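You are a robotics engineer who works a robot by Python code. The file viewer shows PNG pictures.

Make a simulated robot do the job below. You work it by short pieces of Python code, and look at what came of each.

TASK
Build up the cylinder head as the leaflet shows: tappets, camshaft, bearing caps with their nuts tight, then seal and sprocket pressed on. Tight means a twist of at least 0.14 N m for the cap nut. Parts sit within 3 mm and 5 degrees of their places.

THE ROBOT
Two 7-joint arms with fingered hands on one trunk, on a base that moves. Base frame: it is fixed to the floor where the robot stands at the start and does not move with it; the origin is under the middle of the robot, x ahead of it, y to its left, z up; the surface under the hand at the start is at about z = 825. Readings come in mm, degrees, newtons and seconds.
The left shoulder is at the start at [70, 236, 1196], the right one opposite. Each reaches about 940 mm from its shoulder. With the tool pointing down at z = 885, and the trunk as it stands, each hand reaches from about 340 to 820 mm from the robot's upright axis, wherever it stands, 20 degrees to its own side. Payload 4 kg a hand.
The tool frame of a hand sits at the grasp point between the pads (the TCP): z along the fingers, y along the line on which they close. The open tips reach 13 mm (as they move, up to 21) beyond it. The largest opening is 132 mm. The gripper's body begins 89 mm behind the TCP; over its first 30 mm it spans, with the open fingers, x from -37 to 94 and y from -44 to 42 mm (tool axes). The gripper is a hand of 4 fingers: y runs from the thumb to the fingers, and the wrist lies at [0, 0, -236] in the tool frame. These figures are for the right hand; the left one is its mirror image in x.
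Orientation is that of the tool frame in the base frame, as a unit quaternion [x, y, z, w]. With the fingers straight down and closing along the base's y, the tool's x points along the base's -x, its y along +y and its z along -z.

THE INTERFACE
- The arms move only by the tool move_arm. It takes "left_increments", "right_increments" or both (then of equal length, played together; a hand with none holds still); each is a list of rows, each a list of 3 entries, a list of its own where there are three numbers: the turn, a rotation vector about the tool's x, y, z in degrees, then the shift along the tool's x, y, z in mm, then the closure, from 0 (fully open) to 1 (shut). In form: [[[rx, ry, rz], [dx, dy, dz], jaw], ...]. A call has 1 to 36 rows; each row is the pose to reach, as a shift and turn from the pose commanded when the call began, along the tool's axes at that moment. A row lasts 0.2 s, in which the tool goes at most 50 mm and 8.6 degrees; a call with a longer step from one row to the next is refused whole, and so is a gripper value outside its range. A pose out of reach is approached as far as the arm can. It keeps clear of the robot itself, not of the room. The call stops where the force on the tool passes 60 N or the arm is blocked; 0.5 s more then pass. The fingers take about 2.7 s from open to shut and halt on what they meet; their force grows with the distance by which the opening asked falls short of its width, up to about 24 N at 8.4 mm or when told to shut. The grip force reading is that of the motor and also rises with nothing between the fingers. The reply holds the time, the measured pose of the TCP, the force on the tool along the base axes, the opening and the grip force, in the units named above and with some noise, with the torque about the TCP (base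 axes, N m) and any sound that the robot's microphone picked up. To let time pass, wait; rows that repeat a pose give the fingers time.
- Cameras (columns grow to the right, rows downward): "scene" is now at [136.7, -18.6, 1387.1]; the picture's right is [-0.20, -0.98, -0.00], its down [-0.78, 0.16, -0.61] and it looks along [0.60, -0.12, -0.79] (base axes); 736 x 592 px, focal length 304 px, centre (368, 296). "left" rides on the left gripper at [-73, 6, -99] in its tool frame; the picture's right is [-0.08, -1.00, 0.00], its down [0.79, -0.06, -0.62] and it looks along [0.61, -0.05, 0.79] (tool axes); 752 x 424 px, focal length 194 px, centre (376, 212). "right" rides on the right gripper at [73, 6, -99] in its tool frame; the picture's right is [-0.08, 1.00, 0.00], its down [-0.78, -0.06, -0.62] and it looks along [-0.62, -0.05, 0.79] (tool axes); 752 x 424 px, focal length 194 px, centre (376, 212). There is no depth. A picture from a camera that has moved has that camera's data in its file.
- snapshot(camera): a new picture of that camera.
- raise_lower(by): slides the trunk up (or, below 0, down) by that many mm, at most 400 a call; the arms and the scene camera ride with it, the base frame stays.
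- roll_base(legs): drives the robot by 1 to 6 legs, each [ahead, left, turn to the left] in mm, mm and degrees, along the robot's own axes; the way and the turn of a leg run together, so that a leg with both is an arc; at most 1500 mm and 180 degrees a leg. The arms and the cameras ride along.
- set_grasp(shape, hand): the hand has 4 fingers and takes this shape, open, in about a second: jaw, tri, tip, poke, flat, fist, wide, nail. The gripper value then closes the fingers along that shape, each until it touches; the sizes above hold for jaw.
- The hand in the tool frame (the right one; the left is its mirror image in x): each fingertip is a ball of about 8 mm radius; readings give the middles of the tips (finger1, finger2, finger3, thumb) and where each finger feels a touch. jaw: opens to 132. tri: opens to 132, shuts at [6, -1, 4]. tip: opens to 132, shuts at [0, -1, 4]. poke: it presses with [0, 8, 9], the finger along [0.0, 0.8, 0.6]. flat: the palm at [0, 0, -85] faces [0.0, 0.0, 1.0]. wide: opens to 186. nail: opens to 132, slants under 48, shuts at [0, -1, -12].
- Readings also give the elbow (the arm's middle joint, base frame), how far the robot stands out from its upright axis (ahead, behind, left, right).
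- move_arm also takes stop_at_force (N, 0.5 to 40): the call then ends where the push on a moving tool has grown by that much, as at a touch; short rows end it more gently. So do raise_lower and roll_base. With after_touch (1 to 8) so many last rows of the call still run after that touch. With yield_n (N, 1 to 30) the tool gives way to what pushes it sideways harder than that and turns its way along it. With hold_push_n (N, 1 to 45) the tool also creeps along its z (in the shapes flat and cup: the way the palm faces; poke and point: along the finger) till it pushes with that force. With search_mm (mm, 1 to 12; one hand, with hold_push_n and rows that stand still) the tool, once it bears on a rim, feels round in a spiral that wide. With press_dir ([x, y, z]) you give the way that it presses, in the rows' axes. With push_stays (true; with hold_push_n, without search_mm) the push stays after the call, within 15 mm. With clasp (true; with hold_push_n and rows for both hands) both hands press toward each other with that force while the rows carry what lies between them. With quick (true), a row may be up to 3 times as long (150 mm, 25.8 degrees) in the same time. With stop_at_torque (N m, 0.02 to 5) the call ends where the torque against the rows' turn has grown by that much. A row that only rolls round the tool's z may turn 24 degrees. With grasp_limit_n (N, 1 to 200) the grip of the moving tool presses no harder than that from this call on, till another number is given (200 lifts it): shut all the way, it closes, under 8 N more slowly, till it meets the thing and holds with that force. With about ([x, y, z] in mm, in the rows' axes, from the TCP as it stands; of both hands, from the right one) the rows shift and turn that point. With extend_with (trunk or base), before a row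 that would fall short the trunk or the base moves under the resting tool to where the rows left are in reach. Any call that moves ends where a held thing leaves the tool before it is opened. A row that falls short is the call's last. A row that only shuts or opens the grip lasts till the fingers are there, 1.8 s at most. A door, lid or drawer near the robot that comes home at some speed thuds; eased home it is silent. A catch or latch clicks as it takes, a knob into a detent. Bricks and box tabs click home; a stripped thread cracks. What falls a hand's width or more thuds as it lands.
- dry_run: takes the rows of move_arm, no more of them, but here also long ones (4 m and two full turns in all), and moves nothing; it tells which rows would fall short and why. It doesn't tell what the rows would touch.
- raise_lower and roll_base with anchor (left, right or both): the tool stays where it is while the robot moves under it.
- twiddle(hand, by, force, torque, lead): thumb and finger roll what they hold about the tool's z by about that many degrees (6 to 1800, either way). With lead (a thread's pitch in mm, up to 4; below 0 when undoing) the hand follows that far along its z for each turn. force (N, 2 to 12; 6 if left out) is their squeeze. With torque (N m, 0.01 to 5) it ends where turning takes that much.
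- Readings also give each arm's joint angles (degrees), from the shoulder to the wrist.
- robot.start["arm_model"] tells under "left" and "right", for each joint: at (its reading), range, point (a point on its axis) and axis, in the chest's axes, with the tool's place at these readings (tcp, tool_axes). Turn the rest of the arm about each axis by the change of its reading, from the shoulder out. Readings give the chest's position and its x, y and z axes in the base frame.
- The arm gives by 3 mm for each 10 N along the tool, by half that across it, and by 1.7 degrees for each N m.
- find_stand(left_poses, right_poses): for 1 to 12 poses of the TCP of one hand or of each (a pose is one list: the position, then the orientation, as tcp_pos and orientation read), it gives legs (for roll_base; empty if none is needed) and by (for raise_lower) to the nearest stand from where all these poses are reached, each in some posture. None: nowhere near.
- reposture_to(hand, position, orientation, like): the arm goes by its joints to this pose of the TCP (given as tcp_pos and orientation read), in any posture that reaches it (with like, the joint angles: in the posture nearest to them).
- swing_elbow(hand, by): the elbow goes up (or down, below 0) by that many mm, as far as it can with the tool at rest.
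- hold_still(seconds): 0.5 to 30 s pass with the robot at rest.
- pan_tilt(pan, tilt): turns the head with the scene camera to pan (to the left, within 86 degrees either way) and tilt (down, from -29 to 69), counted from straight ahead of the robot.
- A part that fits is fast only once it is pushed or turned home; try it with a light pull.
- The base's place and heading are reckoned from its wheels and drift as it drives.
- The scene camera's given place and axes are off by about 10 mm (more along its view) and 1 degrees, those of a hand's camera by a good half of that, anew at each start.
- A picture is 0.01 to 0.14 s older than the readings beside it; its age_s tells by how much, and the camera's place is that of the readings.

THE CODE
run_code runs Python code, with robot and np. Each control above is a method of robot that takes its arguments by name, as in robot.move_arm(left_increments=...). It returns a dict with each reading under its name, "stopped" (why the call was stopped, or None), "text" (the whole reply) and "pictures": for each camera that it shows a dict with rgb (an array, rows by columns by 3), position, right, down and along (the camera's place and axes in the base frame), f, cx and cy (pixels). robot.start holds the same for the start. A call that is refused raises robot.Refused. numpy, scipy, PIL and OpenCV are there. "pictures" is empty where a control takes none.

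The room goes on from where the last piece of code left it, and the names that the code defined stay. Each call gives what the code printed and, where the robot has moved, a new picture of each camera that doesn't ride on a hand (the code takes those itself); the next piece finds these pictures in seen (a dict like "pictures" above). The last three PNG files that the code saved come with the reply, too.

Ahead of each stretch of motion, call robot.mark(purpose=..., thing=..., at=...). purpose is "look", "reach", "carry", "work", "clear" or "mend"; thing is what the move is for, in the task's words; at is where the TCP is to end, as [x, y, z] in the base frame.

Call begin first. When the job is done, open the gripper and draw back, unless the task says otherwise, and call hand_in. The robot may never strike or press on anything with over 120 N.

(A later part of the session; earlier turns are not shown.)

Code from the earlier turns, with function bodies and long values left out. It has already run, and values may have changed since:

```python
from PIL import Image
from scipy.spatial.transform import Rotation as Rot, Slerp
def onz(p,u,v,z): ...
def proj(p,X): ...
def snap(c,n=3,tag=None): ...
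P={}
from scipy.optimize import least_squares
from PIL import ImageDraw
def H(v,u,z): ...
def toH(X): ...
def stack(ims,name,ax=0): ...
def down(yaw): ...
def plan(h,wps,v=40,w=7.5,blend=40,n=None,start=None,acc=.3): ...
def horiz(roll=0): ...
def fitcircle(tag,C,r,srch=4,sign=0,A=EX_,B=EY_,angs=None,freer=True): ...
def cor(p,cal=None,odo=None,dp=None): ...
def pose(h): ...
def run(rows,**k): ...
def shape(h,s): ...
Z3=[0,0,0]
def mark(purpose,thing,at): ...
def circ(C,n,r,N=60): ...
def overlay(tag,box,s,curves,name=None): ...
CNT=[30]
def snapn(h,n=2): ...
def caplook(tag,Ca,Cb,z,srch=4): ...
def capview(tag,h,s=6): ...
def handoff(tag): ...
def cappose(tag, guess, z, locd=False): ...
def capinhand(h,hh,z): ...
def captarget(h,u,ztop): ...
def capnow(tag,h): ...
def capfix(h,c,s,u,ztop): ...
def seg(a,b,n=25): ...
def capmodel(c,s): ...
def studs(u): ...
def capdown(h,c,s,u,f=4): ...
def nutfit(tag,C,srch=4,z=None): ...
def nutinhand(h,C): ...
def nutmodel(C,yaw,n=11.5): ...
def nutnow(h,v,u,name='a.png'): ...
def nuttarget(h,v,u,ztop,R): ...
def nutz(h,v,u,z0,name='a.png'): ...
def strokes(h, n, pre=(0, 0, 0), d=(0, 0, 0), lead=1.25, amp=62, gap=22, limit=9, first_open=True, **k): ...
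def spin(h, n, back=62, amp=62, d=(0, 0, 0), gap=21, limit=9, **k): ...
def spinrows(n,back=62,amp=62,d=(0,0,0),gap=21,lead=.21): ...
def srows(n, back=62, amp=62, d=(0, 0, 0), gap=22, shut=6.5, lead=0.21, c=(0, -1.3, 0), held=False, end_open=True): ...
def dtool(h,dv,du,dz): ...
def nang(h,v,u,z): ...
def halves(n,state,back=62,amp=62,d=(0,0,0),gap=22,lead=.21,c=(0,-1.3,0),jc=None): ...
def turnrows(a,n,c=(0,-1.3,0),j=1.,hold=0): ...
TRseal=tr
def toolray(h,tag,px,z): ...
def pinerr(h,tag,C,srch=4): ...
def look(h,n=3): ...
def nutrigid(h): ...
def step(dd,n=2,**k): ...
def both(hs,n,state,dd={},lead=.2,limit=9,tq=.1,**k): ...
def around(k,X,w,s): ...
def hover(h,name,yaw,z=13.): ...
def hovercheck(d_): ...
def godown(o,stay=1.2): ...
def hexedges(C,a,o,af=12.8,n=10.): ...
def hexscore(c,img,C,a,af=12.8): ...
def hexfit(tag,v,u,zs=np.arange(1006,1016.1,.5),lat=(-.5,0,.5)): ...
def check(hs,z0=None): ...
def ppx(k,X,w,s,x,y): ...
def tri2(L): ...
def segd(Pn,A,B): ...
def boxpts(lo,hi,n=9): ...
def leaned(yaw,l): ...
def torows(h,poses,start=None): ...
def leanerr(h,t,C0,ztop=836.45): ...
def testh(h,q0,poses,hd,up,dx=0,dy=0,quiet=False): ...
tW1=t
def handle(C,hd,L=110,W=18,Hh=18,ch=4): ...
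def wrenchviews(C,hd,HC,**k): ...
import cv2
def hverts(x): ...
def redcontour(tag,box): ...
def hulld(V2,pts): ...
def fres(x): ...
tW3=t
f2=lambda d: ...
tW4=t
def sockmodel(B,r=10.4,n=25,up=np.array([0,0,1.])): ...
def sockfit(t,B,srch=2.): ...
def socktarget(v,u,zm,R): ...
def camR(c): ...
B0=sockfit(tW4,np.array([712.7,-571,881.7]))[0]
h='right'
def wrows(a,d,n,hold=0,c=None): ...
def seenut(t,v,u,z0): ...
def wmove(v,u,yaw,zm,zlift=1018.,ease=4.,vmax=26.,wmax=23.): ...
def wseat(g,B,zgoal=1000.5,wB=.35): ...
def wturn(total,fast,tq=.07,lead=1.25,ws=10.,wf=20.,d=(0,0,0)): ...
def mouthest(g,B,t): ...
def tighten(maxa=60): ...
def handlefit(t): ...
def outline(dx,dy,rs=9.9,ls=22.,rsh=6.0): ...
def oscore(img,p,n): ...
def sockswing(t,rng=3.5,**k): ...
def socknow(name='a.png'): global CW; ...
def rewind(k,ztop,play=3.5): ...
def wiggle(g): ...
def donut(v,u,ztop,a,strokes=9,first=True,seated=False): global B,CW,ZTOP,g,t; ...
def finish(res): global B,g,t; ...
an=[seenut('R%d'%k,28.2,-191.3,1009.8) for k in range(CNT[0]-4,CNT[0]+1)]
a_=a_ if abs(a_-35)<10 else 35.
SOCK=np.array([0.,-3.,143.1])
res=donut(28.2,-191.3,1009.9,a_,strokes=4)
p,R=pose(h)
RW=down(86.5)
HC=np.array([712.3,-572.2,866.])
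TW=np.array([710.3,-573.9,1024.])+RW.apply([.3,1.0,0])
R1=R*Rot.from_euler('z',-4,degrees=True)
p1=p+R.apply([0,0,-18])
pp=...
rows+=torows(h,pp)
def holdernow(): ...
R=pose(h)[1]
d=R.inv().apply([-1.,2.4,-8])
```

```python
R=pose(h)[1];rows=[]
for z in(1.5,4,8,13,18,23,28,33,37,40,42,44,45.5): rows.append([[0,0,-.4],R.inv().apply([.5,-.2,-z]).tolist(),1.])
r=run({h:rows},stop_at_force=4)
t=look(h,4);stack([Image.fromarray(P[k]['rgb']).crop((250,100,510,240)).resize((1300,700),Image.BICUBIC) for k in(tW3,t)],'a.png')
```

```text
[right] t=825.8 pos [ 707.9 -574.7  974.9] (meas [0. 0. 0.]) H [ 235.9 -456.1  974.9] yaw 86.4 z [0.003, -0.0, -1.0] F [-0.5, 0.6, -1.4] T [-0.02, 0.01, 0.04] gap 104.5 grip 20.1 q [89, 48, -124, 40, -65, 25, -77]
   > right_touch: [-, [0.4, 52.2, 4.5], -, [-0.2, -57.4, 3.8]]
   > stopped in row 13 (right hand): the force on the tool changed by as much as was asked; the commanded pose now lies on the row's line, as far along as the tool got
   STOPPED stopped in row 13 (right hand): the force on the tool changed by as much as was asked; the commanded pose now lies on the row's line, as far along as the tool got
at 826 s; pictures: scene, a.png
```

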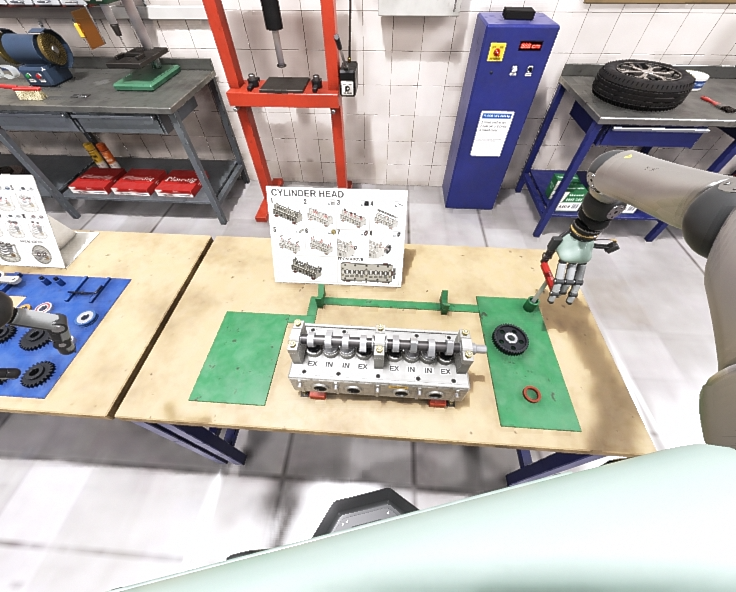

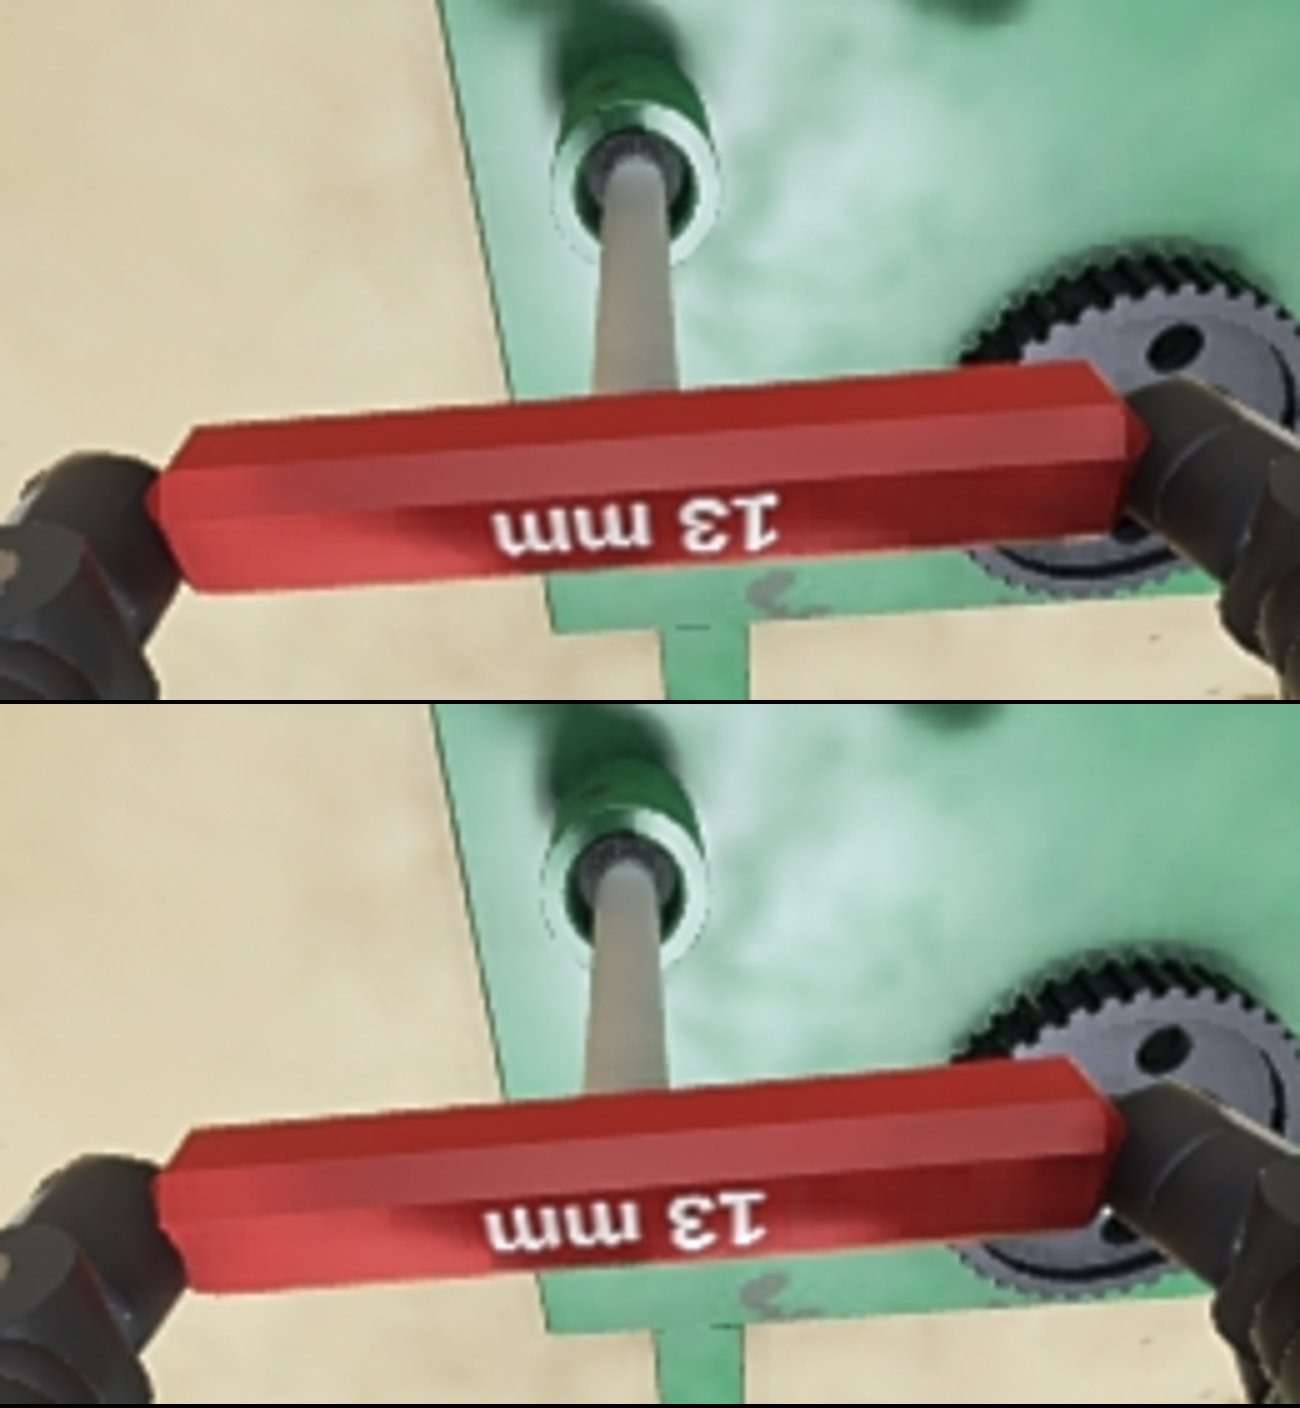

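```python
import inspect
print(pose('right'))
print(list(P.keys())[-20:])
```

```text
(array([ 707.9, -574.7,  974.9]), Rotation.from_matrix(array([[-0.1, -1. ,  0. ],
                            [-1. ,  0.1, -0. ],
                            [-0. , -0. , -1. ]])))
['R276', 'R277', 'R278', 'R279', 'R280', 'R281', 'R282', 'R283', 'R284', 'R285', 'R286', 'R287', 'R288', 'R289', 'R290', 'R291', 'R292', 'R293', 'R294', 'R295']
at 826 s; pictures: none, as the robot has not moved
```

```python
ps=snap('scene',3,'sS0'); Image.fromarray(ps['rgb']).resize((1472,1184),Image.BICUBIC).save('a.png')
t=snapn('right',3); Image.fromarray(P[t]['rgb']).resize((1504,848),Image.BICUBIC).save('b.png'); print(t)
print(ps['position'],ps['along'])
print([k for k in P.keys() if not (k[0] in 'RL' and k[1:].isdigit())])
```

```text
R296
[ 157.7  -95.1 1586.5] [ 0.6  0.  -0.8]
['S0', 'S1', 'S2', 'S3', 'S16', 'S4', 'S5', 'S6', 'S7', 'Sw', 'Sw2', 'sS0']
at 826 s; pictures: a.png, b.png
```

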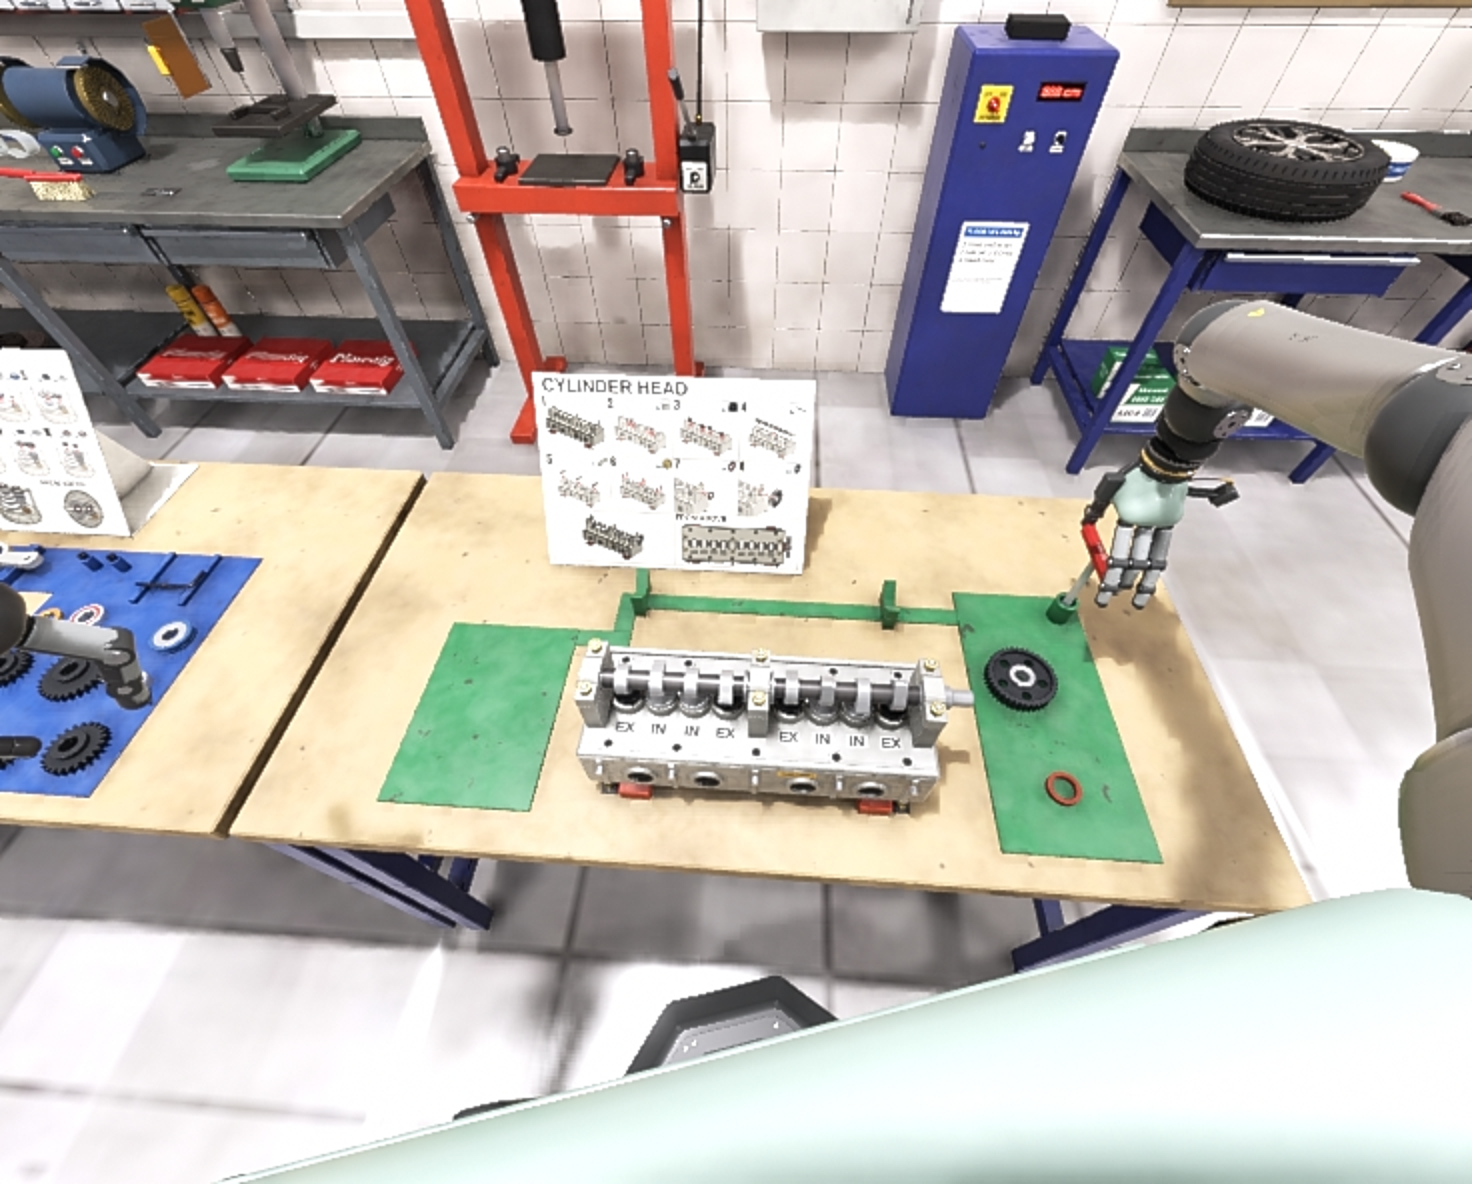

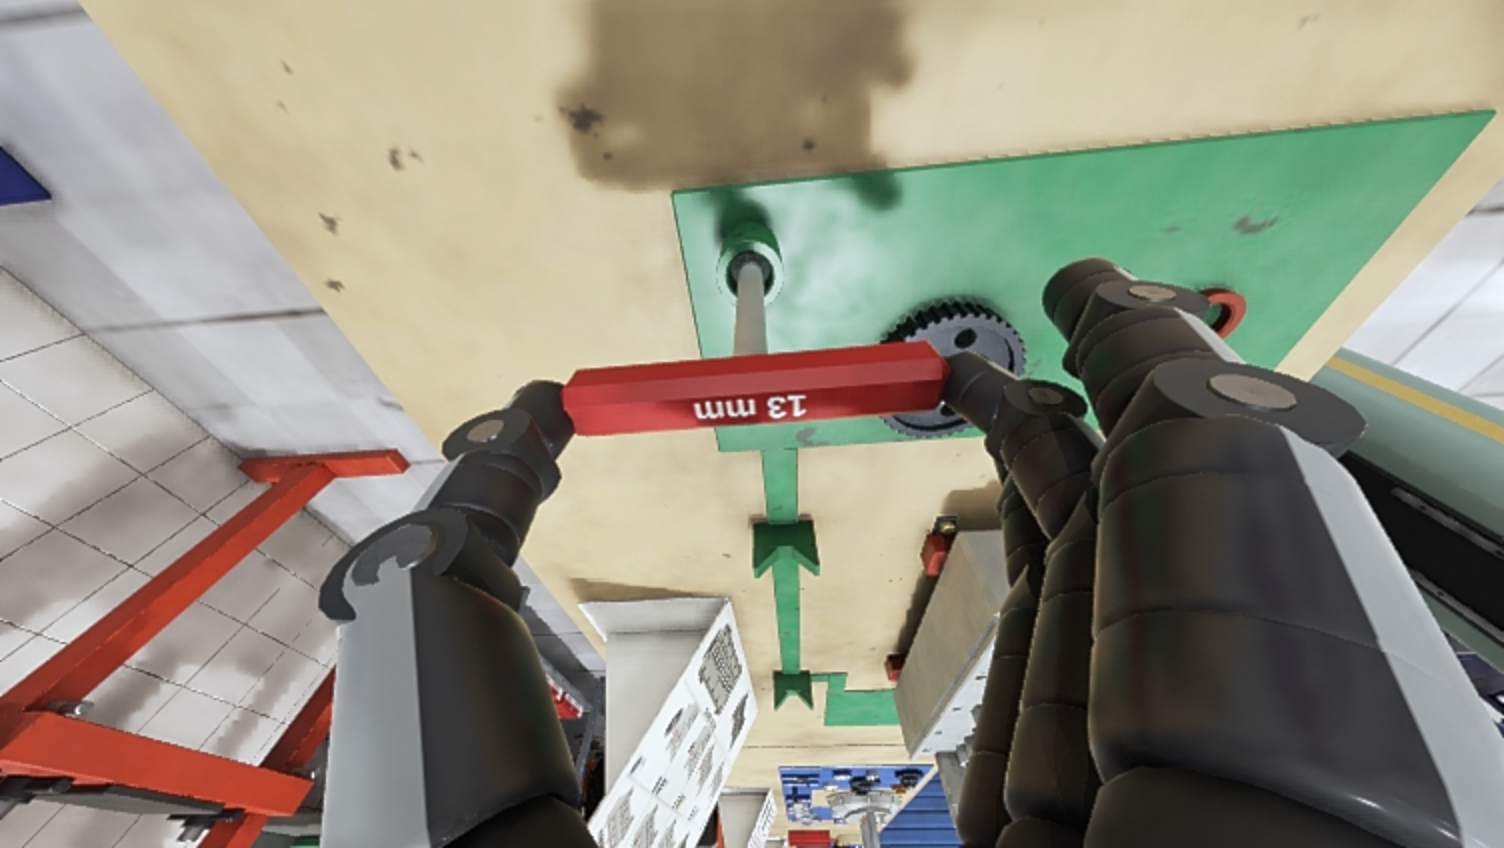

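```python
print(TRseal,tW1)
# find pictures where seal is seen closest
S0=np.array([415,-497,832.])
L=[]
for k,p in P.items():
    try:
        c=cor(p)
    except Exception as e: continue
    d=S0-c['position']
    if d@c['along']<20: continue
    uv=proj(c,S0[None])[0]
    if 15<uv[0]<p['rgb'].shape[1]-15 and 15<uv[1]<p['rgb'].shape[0]-15:
        rr=40*c['f']/(d@c['along'])
        u,v=int(uv[0]),int(uv[1]); w=int(rr*.7)+3
        im=p['rgb'][max(0,v-w):v+w,max(0,u-w):u+w].astype(float)
        red=((im[...,0]-im[...,1])/(im[...,0]+im[...,1]+10)>.22).sum()
        L.append((red,k,round(rr,1),round(np.linalg.norm(d)),uv.round(),p.get('old')))
L.sort(key=lambda a:-a[0])
for l in L[:14]: print(l)
ims=[around(l[1],S0,int(40),4) for l in L[:8]]
W=Image.new('RGB',(1280,640))
for i,im in enumerate(ims): W.paste(im,((i%4)*320,(i//4)*320))
W.save('a.png')
```

```text
R144 R242
(np.int64(3664), 'R155', np.float64(92.7), 111, array([495.,  93.]), None)
(np.int64(3640), 'R156', np.float64(92.6), 111, array([495.,  93.]), None)
(np.int64(3631), 'R158', np.float64(92.6), 111, array([495.,  93.]), None)
(np.int64(3630), 'R154', np.float64(92.7), 111, array([495.,  93.]), None)
(np.int64(3388), 'R148', np.float64(106.6), 108, array([507.,  44.]), None)
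(np.int64(3386), 'R152', np.float64(106.6), 108, array([507.,  44.]), None)
(np.int64(3380), 'R150', np.float64(106.6), 108, array([507.,  44.]), None)
(np.int64(3266), 'R146', np.float64(91.0), 121, array([488.,  50.]), None)
(np.int64(3257), 'R153', np.float64(91.4), 112, array([492.,  95.]), None)
(np.int64(1092), 'R181', np.float64(47.4), 178, array([437., 269.]), None)
(np.int64(1039), 'R188', np.float64(46.6), 180, array([434., 265.]), None)
(np.int64(983), 'R144', np.float64(54.4), 195, array([426.,  38.]), None)
(np.int64(979), 'R108', np.float64(54.3), 195, array([426.,  38.]), None)
(np.int64(958), 'R183', np.float64(47.3), 179, array([436., 271.]), None)
at 826 s; pictures: a.png
```

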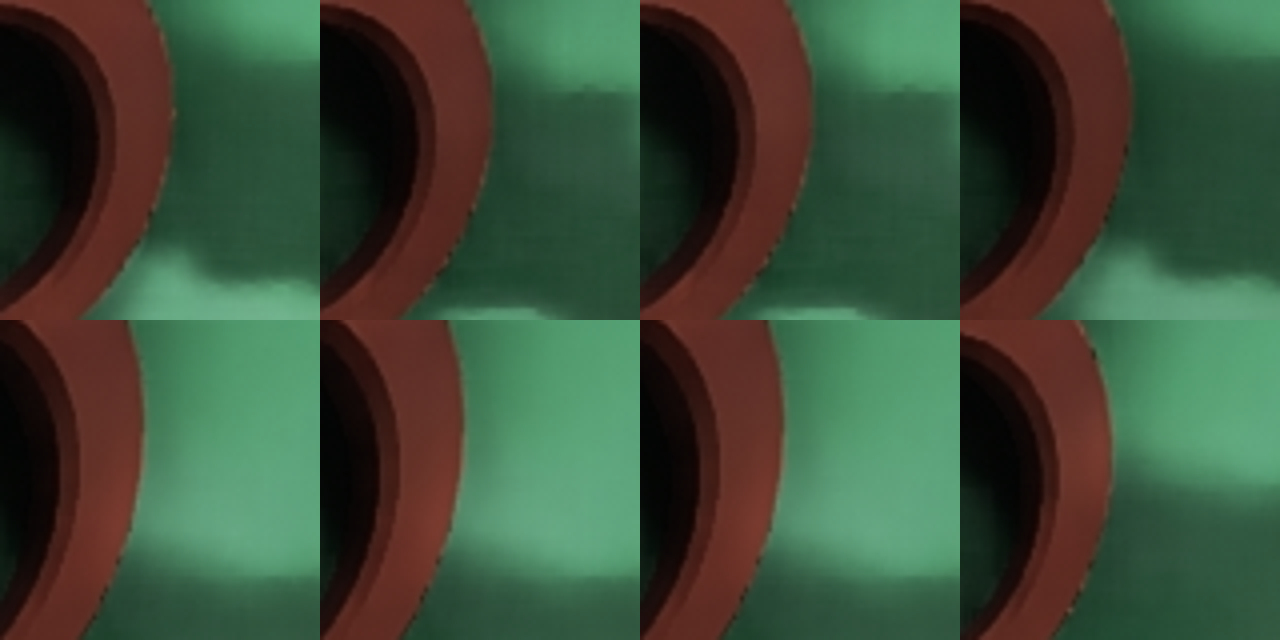

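```python
S0=np.array([432,-497,832.])
for l in L[:0]: pass
tags=['R155','R153','R146','R181','R188','R144','R108',tW1]
ims=[around(k,S0,75 if k in('R155','R153','R146') else 50,2 if k in('R155','R153','R146') else 3) for k in tags]
W=Image.new('RGB',(1200,600))
for i,im in enumerate(ims): W.paste(im,((i%4)*300,(i//4)*300))
W.save('a.png')
Image.fromarray(P['R155']['rgb']).resize((1504,848),Image.BICUBIC).save('b.png')
for k in tags: print(k,cor(P[k])['position'].round(1))
```

```text
R155 [ 467.7 -504.1  929.5]
R153 [ 467.2 -504.9  930.3]
R146 [ 464.5 -492.5  942.8]
R181 [ 561.4 -472.   931. ]
R188 [ 561.  -473.6  934.8]
R144 [ 453.5 -490.8 1023.1]
R108 [ 453.5 -490.8 1023.2]
R242 [ 705.4 -633.  1099.5]
at 826 s; pictures: a.png, b.png
```

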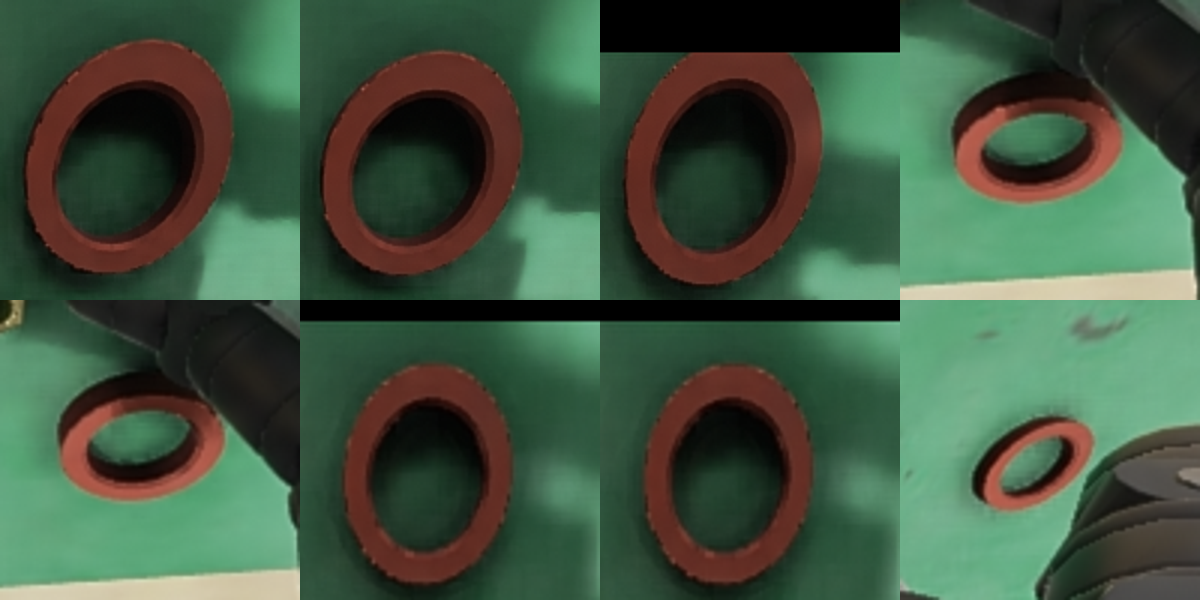

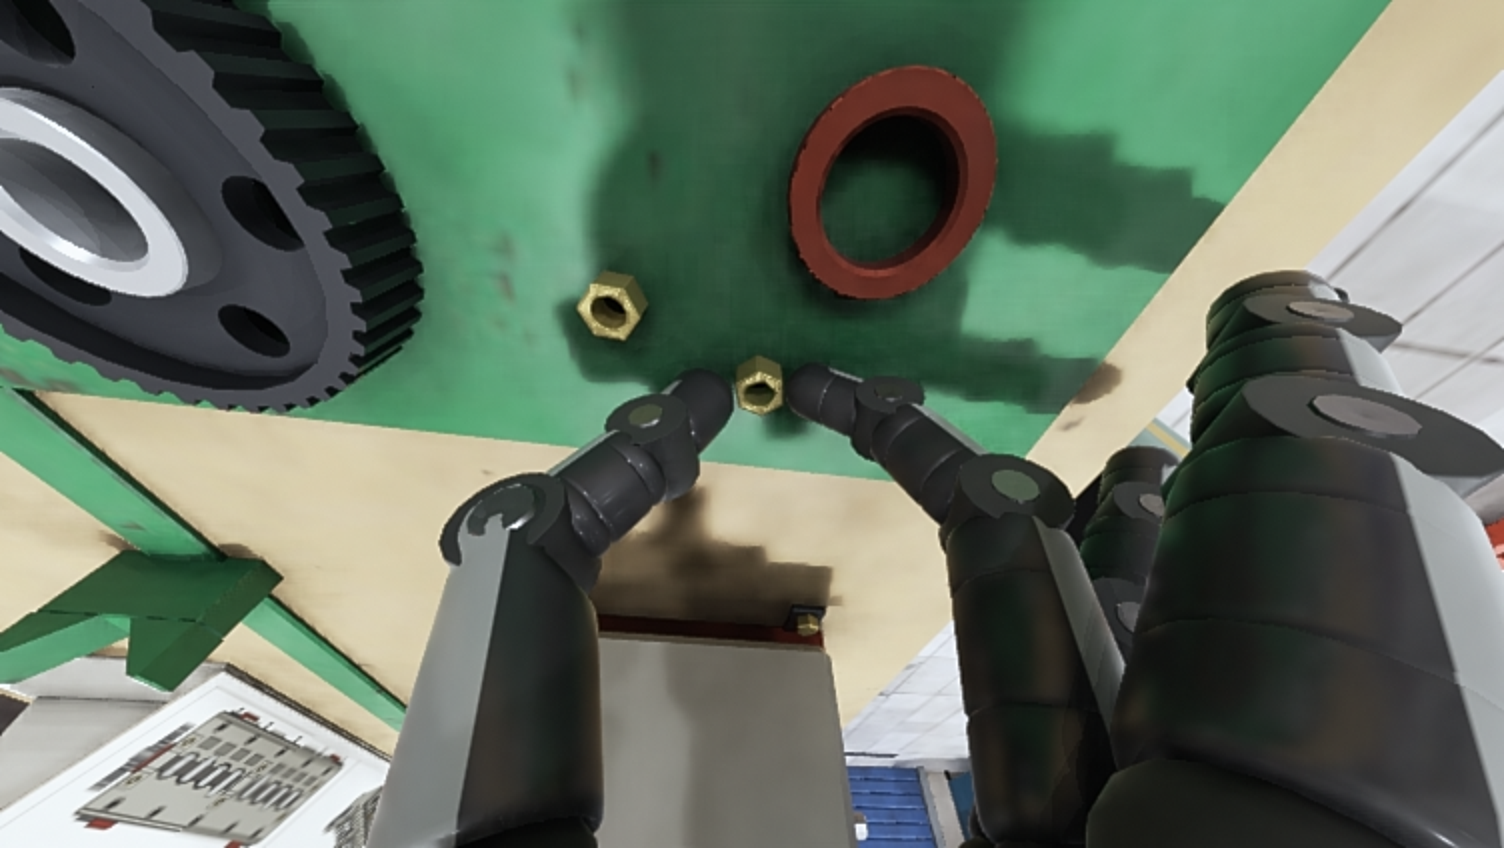

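```python
def redc(tag,X,w,th=.22,minr=55):
    u,v=proj(cor(P[tag]),np.array(X,float)[None])[0]
    box=(int(max(0,u-w)),int(max(0,v-w)),int(min(752,u+w)),int(min(424,v+w)))
    im=P[tag]['rgb'][box[1]:box[3],box[0]:box[2]].astype(np.float32);s=4;im=cv2.resize(im,None,fx=s,fy=s,interpolation=cv2.INTER_CUBIC)
    f=(im[...,0]-im[...,1])/(im[...,0]+im[...,1]+10);m=((f>th)&(im[...,0]>minr)).astype(np.uint8)
    cs,hh=cv2.findContours(m,cv2.RETR_CCOMP,cv2.CHAIN_APPROX_NONE)
    cs=sorted(cs,key=cv2.contourArea,reverse=True)[:2];out=[]
    for c in cs:
        c=c[:,0].astype(float)
        ok=(c[:,0]>2)&(c[:,1]>2)&(c[:,0]<m.shape[1]-3)&(c[:,1]<m.shape[0]-3)
        out.append(((c[ok]+.5)/s-.5+box[:2])[::6])
    return out
def onzs(c,uv,z):
    d=c['along']+np.outer((uv[:,0]-c['cx'])/c['f'],c['right'])+np.outer((uv[:,1]-c['cy'])/c['f'],c['down'])
    return c['position']+d*((z-c['position'][2])/d[:,2])[:,None]
CT={k:redc(k,S0,75 if k in('R155','R153','R146') else 45,.1,70) for k in ['R155','R153','R146','R181','R188','R144','R108']}
def res(x):
    o=[]
    for k,cs in CT.items():
        X=onzs(cor(P[k]),cs[0],x[2]); o.append(np.hypot(X[:,0]-x[0],X[:,1]-x[1])-x[3])
    return np.concatenate(o)
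s=least_squares(res,[433,-497,835,20],loss='cauchy',f_scale=.3);print(s.x,np.median(abs(s.fun)))
for k,cs in CT.items():
    for c in cs:
        X=onzs(cor(P[k]),c,s.x[2]); ss=least_squares(lambda x:np.hypot(X[:,0]-x[0],X[:,1]-x[1])-x[2],[433,-497,18],loss='cauchy',f_scale=.3); print(k,ss.x.round(2),np.median(abs(ss.fun)).round(2))
SE=s.x.copy()
cv=[circ(SE[:3],SE[3]),circ([SE[0],SE[1],828],SE[3]),circ(SE[:3],14),circ([SE[0],SE[1],828],14)]
ims=[]
for k in ['R181','R188','R155']:
    u,v=proj(cor(P[k]),SE[None,:3])[0]; w=35 if k!='R155' else 70
    ims.append(overlay(k,(int(u-w),int(v-w),int(u+w),int(v+w)),490//(2*w),cv))
W=Image.new('RGB',(1470,490))
for i,im in enumerate(ims): W.paste(im,(i*490,0))
W.save('a.png')
```

```text
[ 438.9 -492.1  836.4   20.6] 0.25172725060576084
R155 [ 437.6 -493.1   20.8] 0.08
R155 [ 437.7 -493.8   14.7] 0.14
R153 [ 438.9 -491.9   20.7] 0.08
R153 [ 438.9 -492.6   14.6] 0.13
R146 [ 438.7 -492.    20.6] 0.1
R146 [ 438.8 -492.6   14.7] 0.11
R181 [ 439.1 -491.8   20.5] 0.18
R181 [ 440.2 -491.8   13.9] 0.18
R188 [ 439.4 -492.8   20.4] 0.14
R188 [ 440.5 -493.    13.9] 0.21
R144 [ 439.2 -492.2   20.6] 0.1
R144 [ 439.1 -492.7   14.8] 0.13
R108 [ 439.1 -492.1   20.6] 0.11
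R108 [ 439.  -492.7   14.8] 0.13
Traceback (most recent call last):
  File "code228", line 28, in <module>
    cv=[circ(SE[:3],SE[3]),circ([SE[0],SE[1],828],SE[3]),circ(SE[:3],14),circ([SE[0],SE[1],828],14)]
        ~~~~^^^^^^^^^^^^^^
TypeError: circ() missing 1 required positional argument: 'r'
at 826 s; pictures: none, as the robot has not moved
```

```python
def cir(C,r,A=None,B=None,n=60):
    A=np.array([1.,0,0]) if A is None else A; B=np.array([0,1.,0]) if B is None else B
    th=np.linspace(0,2*np.pi,n,endpoint=False); return np.array(C,float)+r*(np.cos(th)[:,None]*A+np.sin(th)[:,None]*B)
cv=[cir(SE[:3],SE[3]),cir([SE[0],SE[1],828],SE[3]),cir(SE[:3],14),cir([SE[0],SE[1],828],14)]
ims=[]
for k in ['R181','R188','R155']:
    u,v=proj(cor(P[k]),SE[None,:3])[0]; w=35 if k!='R155' else 70
    ims.append(overlay(k,(int(u-w),int(v-w),int(u+w),int(v+w)),490//(2*w),cv))
W=Image.new('RGB',(1470,490))
for i,im in enumerate(ims): W.paste(im,(i*490,0))
W.save('a.png')
# leaflet: best stored views
c=cor(P['sS0']); 
LF=onz(c,362,249,960); print(LF)
L=[]
for k,p in P.items():
    c=cor(p); d=LF-c['position']
    if d@c['along']<20: continue
    uv=proj(c,LF[None])[0]
    if 15<uv[0]<p['rgb'].shape[1]-15 and 15<uv[1]<p['rgb'].shape[0]-15:
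        L.append((round(c['f']/(d@c['along']),2),k,uv.round(),(d/np.linalg.norm(d)).round(2)))
L.sort(key=lambda a:-a[0])
for l in L[:25]: print(l)
```

```text
[833.2 -58.2 960. ]
(np.float64(2.45), 'L80', array([645., 396.]), array([ 0.7, -0.7,  0. ]))
(np.float64(2.42), 'L78', array([642., 391.]), array([ 0.7, -0.7, -0. ]))
(np.float64(1.99), 'L82', array([588., 328.]), array([ 0.7, -0.7, -0.2]))
(np.float64(1.69), 'L76', array([553., 293.]), array([ 0.7, -0.7, -0.3]))
(np.float64(1.14), 'R83', array([271., 394.]), array([ 0.5,  0.9, -0.1]))
(np.float64(1.08), 'L7', array([727., 257.]), array([ 0.9, -0.4, -0.3]))
(np.float64(1.04), 'L61', array([710., 305.]), array([ 0.8, -0.5, -0.2]))
(np.float64(1.03), 'R69', array([ 47., 313.]), array([ 0.9,  0.4, -0.2]))
(np.float64(1.03), 'R77', array([285., 367.]), array([ 0.5,  0.8, -0.1]))
(np.float64(1.0), 'L60', array([697., 297.]), array([ 0.8, -0.5, -0.3]))
(np.float64(1.0), 'R68', array([ 60., 302.]), array([ 0.9,  0.4, -0.2]))
(np.float64(0.98), 'L58', array([689., 290.]), array([ 0.8, -0.5, -0.3]))
(np.float64(0.98), 'L59', array([692., 292.]), array([ 0.8, -0.5, -0.3]))
(np.float64(0.98), 'R67', array([ 65., 297.]), array([ 0.9,  0.4, -0.3]))
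(np.float64(0.98), 'R101', array([ 62., 261.]), array([ 0.9,  0.3, -0.3]))
(np.float64(0.95), 'L86', array([681., 211.]), array([ 0.9, -0.3, -0.3]))
(np.float64(0.95), 'L88', array([679., 210.]), array([ 0.9, -0.3, -0.3]))
(np.float64(0.93), 'R253', array([722.,  46.]), array([ 0.7, -0.4, -0.6]))
(np.float64(0.89), 'R252', array([707.,  49.]), array([ 0.7, -0.4, -0.6]))
(np.float64(0.87), 'L84', array([653., 197.]), array([ 0.9, -0.3, -0.4]))
(np.float64(0.87), 'R99', array([ 97., 240.]), array([ 0.9,  0.3, -0.4]))
(np.float64(0.81), 'R97', array([113., 227.]), array([ 0.8,  0.3, -0.4]))
(np.float64(0.81), 'L100', array([634., 291.]), array([ 0.8, -0.5, -0.3]))
(np.float64(0.79), 'L62', array([480., 230.]), array([ 0.5, -0.6, -0.6]))
(np.float64(0.74), 'L2', array([534., 383.]), array([ 0.5, -0.8, -0.2]))
at 826 s; pictures: a.png
```

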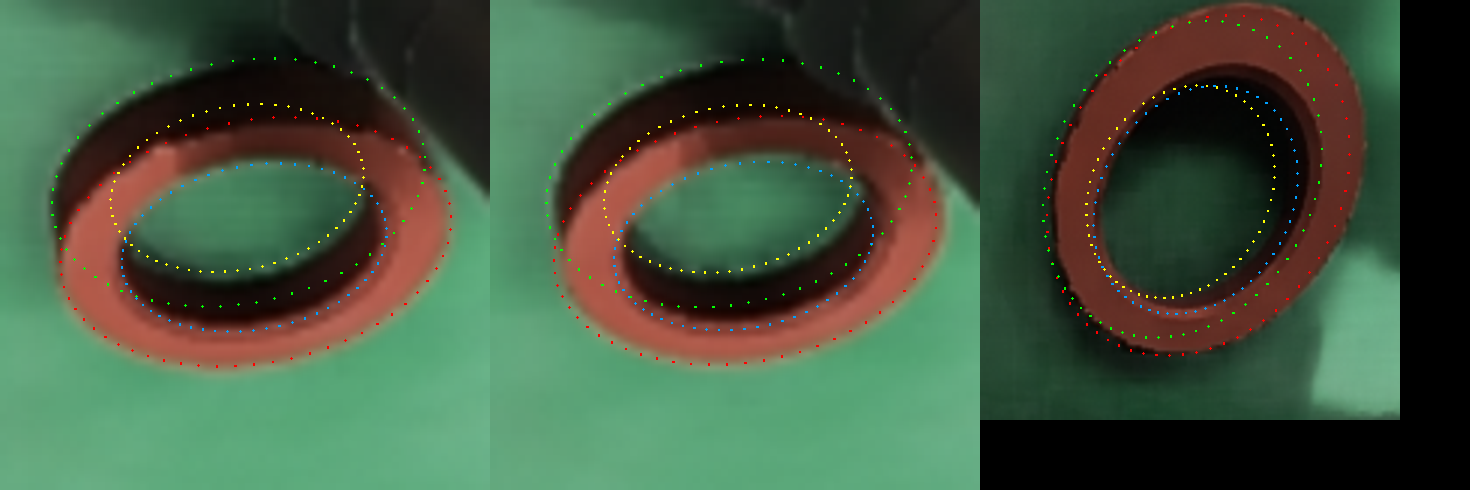

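```python
W=Image.new('RGB',(1504,1696))
for i,k in enumerate(['L82','R83']): W.paste(Image.fromarray(P[k]['rgb']).resize((1504,848),Image.BICUBIC),(0,848*i))
W.save('a.png')
```

```text
at 826 s; pictures: a.png
```

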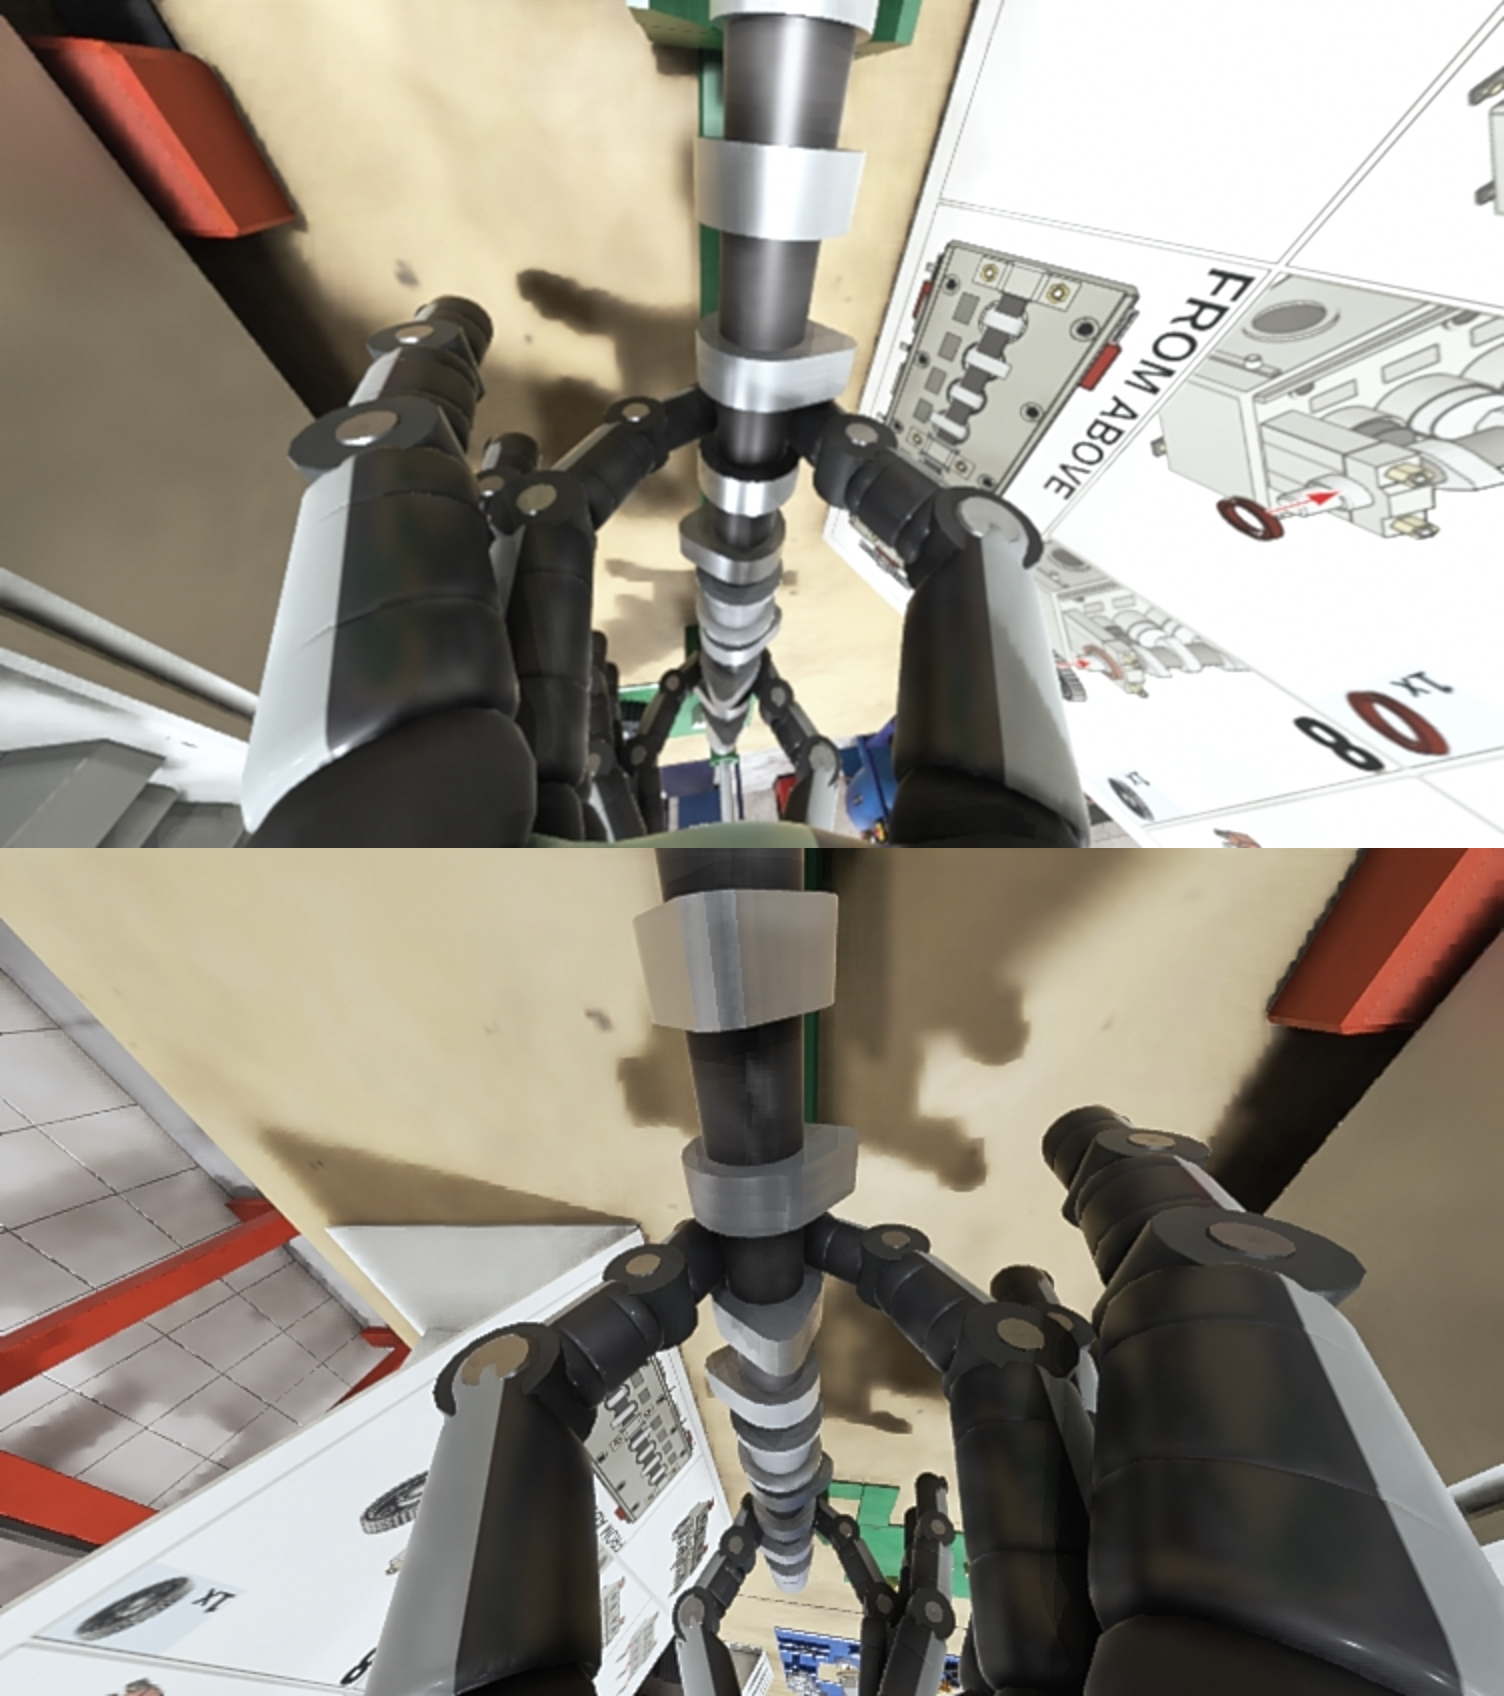

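```python
r=P['R296']['read'][-1]; print(r.keys())
q0=np.array([89,48,-124,40,-65,25,-77.])
from scipy.spatial.transform import Slerp
def path(ps,n=4):
    out=[]
    for (p0,r0),(p1,r1) in zip(ps,ps[1:]):
        sl=Slerp([0,1],Rot.concatenate([r0,r1]))
        for i in range(1,n+1): out.append((np.array(p0,float)+(np.array(p1,float)-np.array(p0,float))*i/n,sl(i/n)))
    return out
for up in (130,60,0,-50):
  for yaw,roll in ((86.4,-90),(41.4,-45),(-3.6,0),(131.4,-135)):
    ps=[(np.array([708,-575,1030.]),down(86.4)),(np.array([439,-492,900.]),down(yaw)),(np.array([439,-492,828.]),down(yaw)),(np.array([439,-492,900.]),down(yaw)),(H(0,-300,980.5),horiz(roll)),(H(0,-202,980.5),horiz(roll))]
    o=testh('right',q0,path(ps,2),12.2,up,quiet=True); print(up,yaw,o)
print((down(86.4).inv()*horiz(-90)).as_rotvec(degrees=True),(down(-3.6).inv()*horiz(0)).as_rotvec(degrees=True))
```

```text
dict_keys(['stopped', 'taken'])
130 86.4 [(0, 16), (0, 26), (0, 27), (0, 28), (0, 31), (0, 26), (0, 31), (0, 29), (0, 31), (0, 37)]
130 41.4 [(0, 15), (0, 26), (0, 29), (0, 29), (0, 32), (0, 26), (0, 32), (0, 29), (0, 31), (0, 38)]
130 -3.6 [(0, 15), (0, 26), (0, 30), (0, 30), (0, 32), (0, 26), (0, 33), (0, 29), (0, 31), (0, 38)]
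130 131.4 [(0, 17), (0, 24), (0, 25), (0, 27), (0, 31), (0, 26), (0, 31), (0, 29), (0, 30), (0, 37)]
60 86.4 [(0, 7), (0, 12), (0, 19), (0, 25), (0, 19), (0, 12), (0, 31), (0, 16), (0, 34), (0, 42)]
60 41.4 [(0, 6), (0, 12), (0, 19), (0, 26), (0, 19), (0, 12), (0, 32), (0, 16), (0, 34), (0, 42)]
60 -3.6 [(0, 5), (0, 12), (0, 19), (0, 27), (0, 19), (0, 12), (0, 32), (0, 18), (0, 36), (0, 46)]
60 131.4 [(0, 7), (0, 12), (0, 19), (0, 25), (0, 19), (0, 12), (0, 31), (0, 16), (0, 34), (0, 42)]
0 86.4 [(0, 2), (0, 1), (0, 8), (0, 15), (0, 8), (0, 2), (0, 27), (0, 14), (0, 24), (0, 28)]
0 41.4 [(0, 2), (0, 1), (0, 8), (0, 15), (0, 8), (0, 2), (0, 28), (0, 14), (0, 25), (0, 28)]
0 -3.6 [(0, 2), (0, 1), (0, 8), (0, 15), (0, 8), (0, 2), (0, 27), (0, 14), (0, 24), (0, 28)]
0 131.4 [(0, 2), (0, 1), (0, 8), (0, 15), (0, 8), (0, 2), (0, 28), (0, 14), (0, 25), (0, 28)]
-50 86.4 [(22, 1), (48, 1), (0, 1), (0, 7), (0, 2), (0, 10), (0, 32), (0, 25), (0, 34), (0, 35)]
-50 41.4 [(25, 2), (47, 1), (25, 1), (0, 3), (0, 1), (0, 10), (0, 32), (0, 25), (0, 34), (0, 35)]
-50 -3.6 [(19, 1), (47, 1), (26, 1), (0, 3), (0, 1), (0, 10), (0, 32), (0, 25), (0, 34), (0, 35)]
-50 131.4 [(20, 0), (48, 0), (0, 1), (0, 7), (0, 2), (0, 10), (0, 32), (0, 25), (0, 34), (0, 35)]
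[ -0. -90.  -0.] [-90.   0.  -0.]
at 826 s; pictures: none, as the robot has not moved
```

```python
h='right'
p,R=pose(h)
mark('carry','wrench',p-[0,0,2])
r=step({h:(0,0,-2)},2,stop_at_force=3)
p,R=pose(h)
mark('clear','wrench',p+[0,0,50])
shape(h,'nail')
print(r['text'][:900])
t=snapn(h,2); Image.fromarray(P[t]['rgb']).resize((1504,848),Image.BICUBIC).save('a.png'); print(t)
```

```text
[right] t=826.8 pos [ 709.  -573.2  975.3] (meas [0. 0. 0.]) H [ 236.9 -454.5  975.3] yaw 86.4 z [0.001, 0.001, -1.0] F [0.2, 0.1, -2.0] T [-0.01, 0.01, 0.0] gap 104.5 grip 20.1 q [89, 48, -124, 40, -65, 25, -77]
   > right_touch: [-, [-0.5, 52.2, 5.0], -, [-0.3, -57.9, 3.9]]
   > stopped in row 2 (right hand): the force on the tool changed by as much as was asked; the commanded pose now lies on the row's line, as far along as the tool got
   STOPPED stopped in row 2 (right hand): the force on the tool changed by as much as was asked; the commanded pose now lies on the row's line, as far along as the tool got
time: 826.8
left_tcp_pos: [351.3, 401.1, 1189.0]
left_orientation: [-0.303, 0.953, 0.001, -0.002]
left_contact_force: [-0.2, -0.5, 0.0]
left_ft_torque: [0.02, -0.01, 0.03]
left_finger_gap: 50.6
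left_grip_force: 0.1
left_shape: tip
left_fingertips: [[-23.1, 102.8, -12.9], [-0.1, 33.1, 5.4], [23.3, 102.2, -11.8], [-0.9, -34.6, 2.2]]
left_joint angles: [151.9, 65.9, -147.0, 114.5, -83.3, 20.2, -118.8]
left_elbow: [66.6, 462.4, 1520.1]
right_tcp_pos: [709.0, -573.2, 975.3]
right_orientation: [-0.685, 0.729, 0.0, 0.001]
right_contact_force: [0.2, 0.1, -2.0]
right_ft_torque: [-0.01, 0.01, 0.0]
right_finger_gap: 104.5
right_grip_force: 20.1
right_shape: tip
right_fingertips: [[22.4, 78.3, 3.8], [0.2, 55.9, 4.9], [-22.7, 78.2, 4.1], [0.1, -62.5, 3.9]]
right_touch: [-, [-0.5, 52.2, 5.0], -, [-0.3, -57.9, 3.9]]
right_joint angles: [89.4, 48.5, -123.9, 40.3, -65.4, 25.3, -76.8]
right_elbow: [433.7,
R297
at 828 s; pictures: scene, a.png
```

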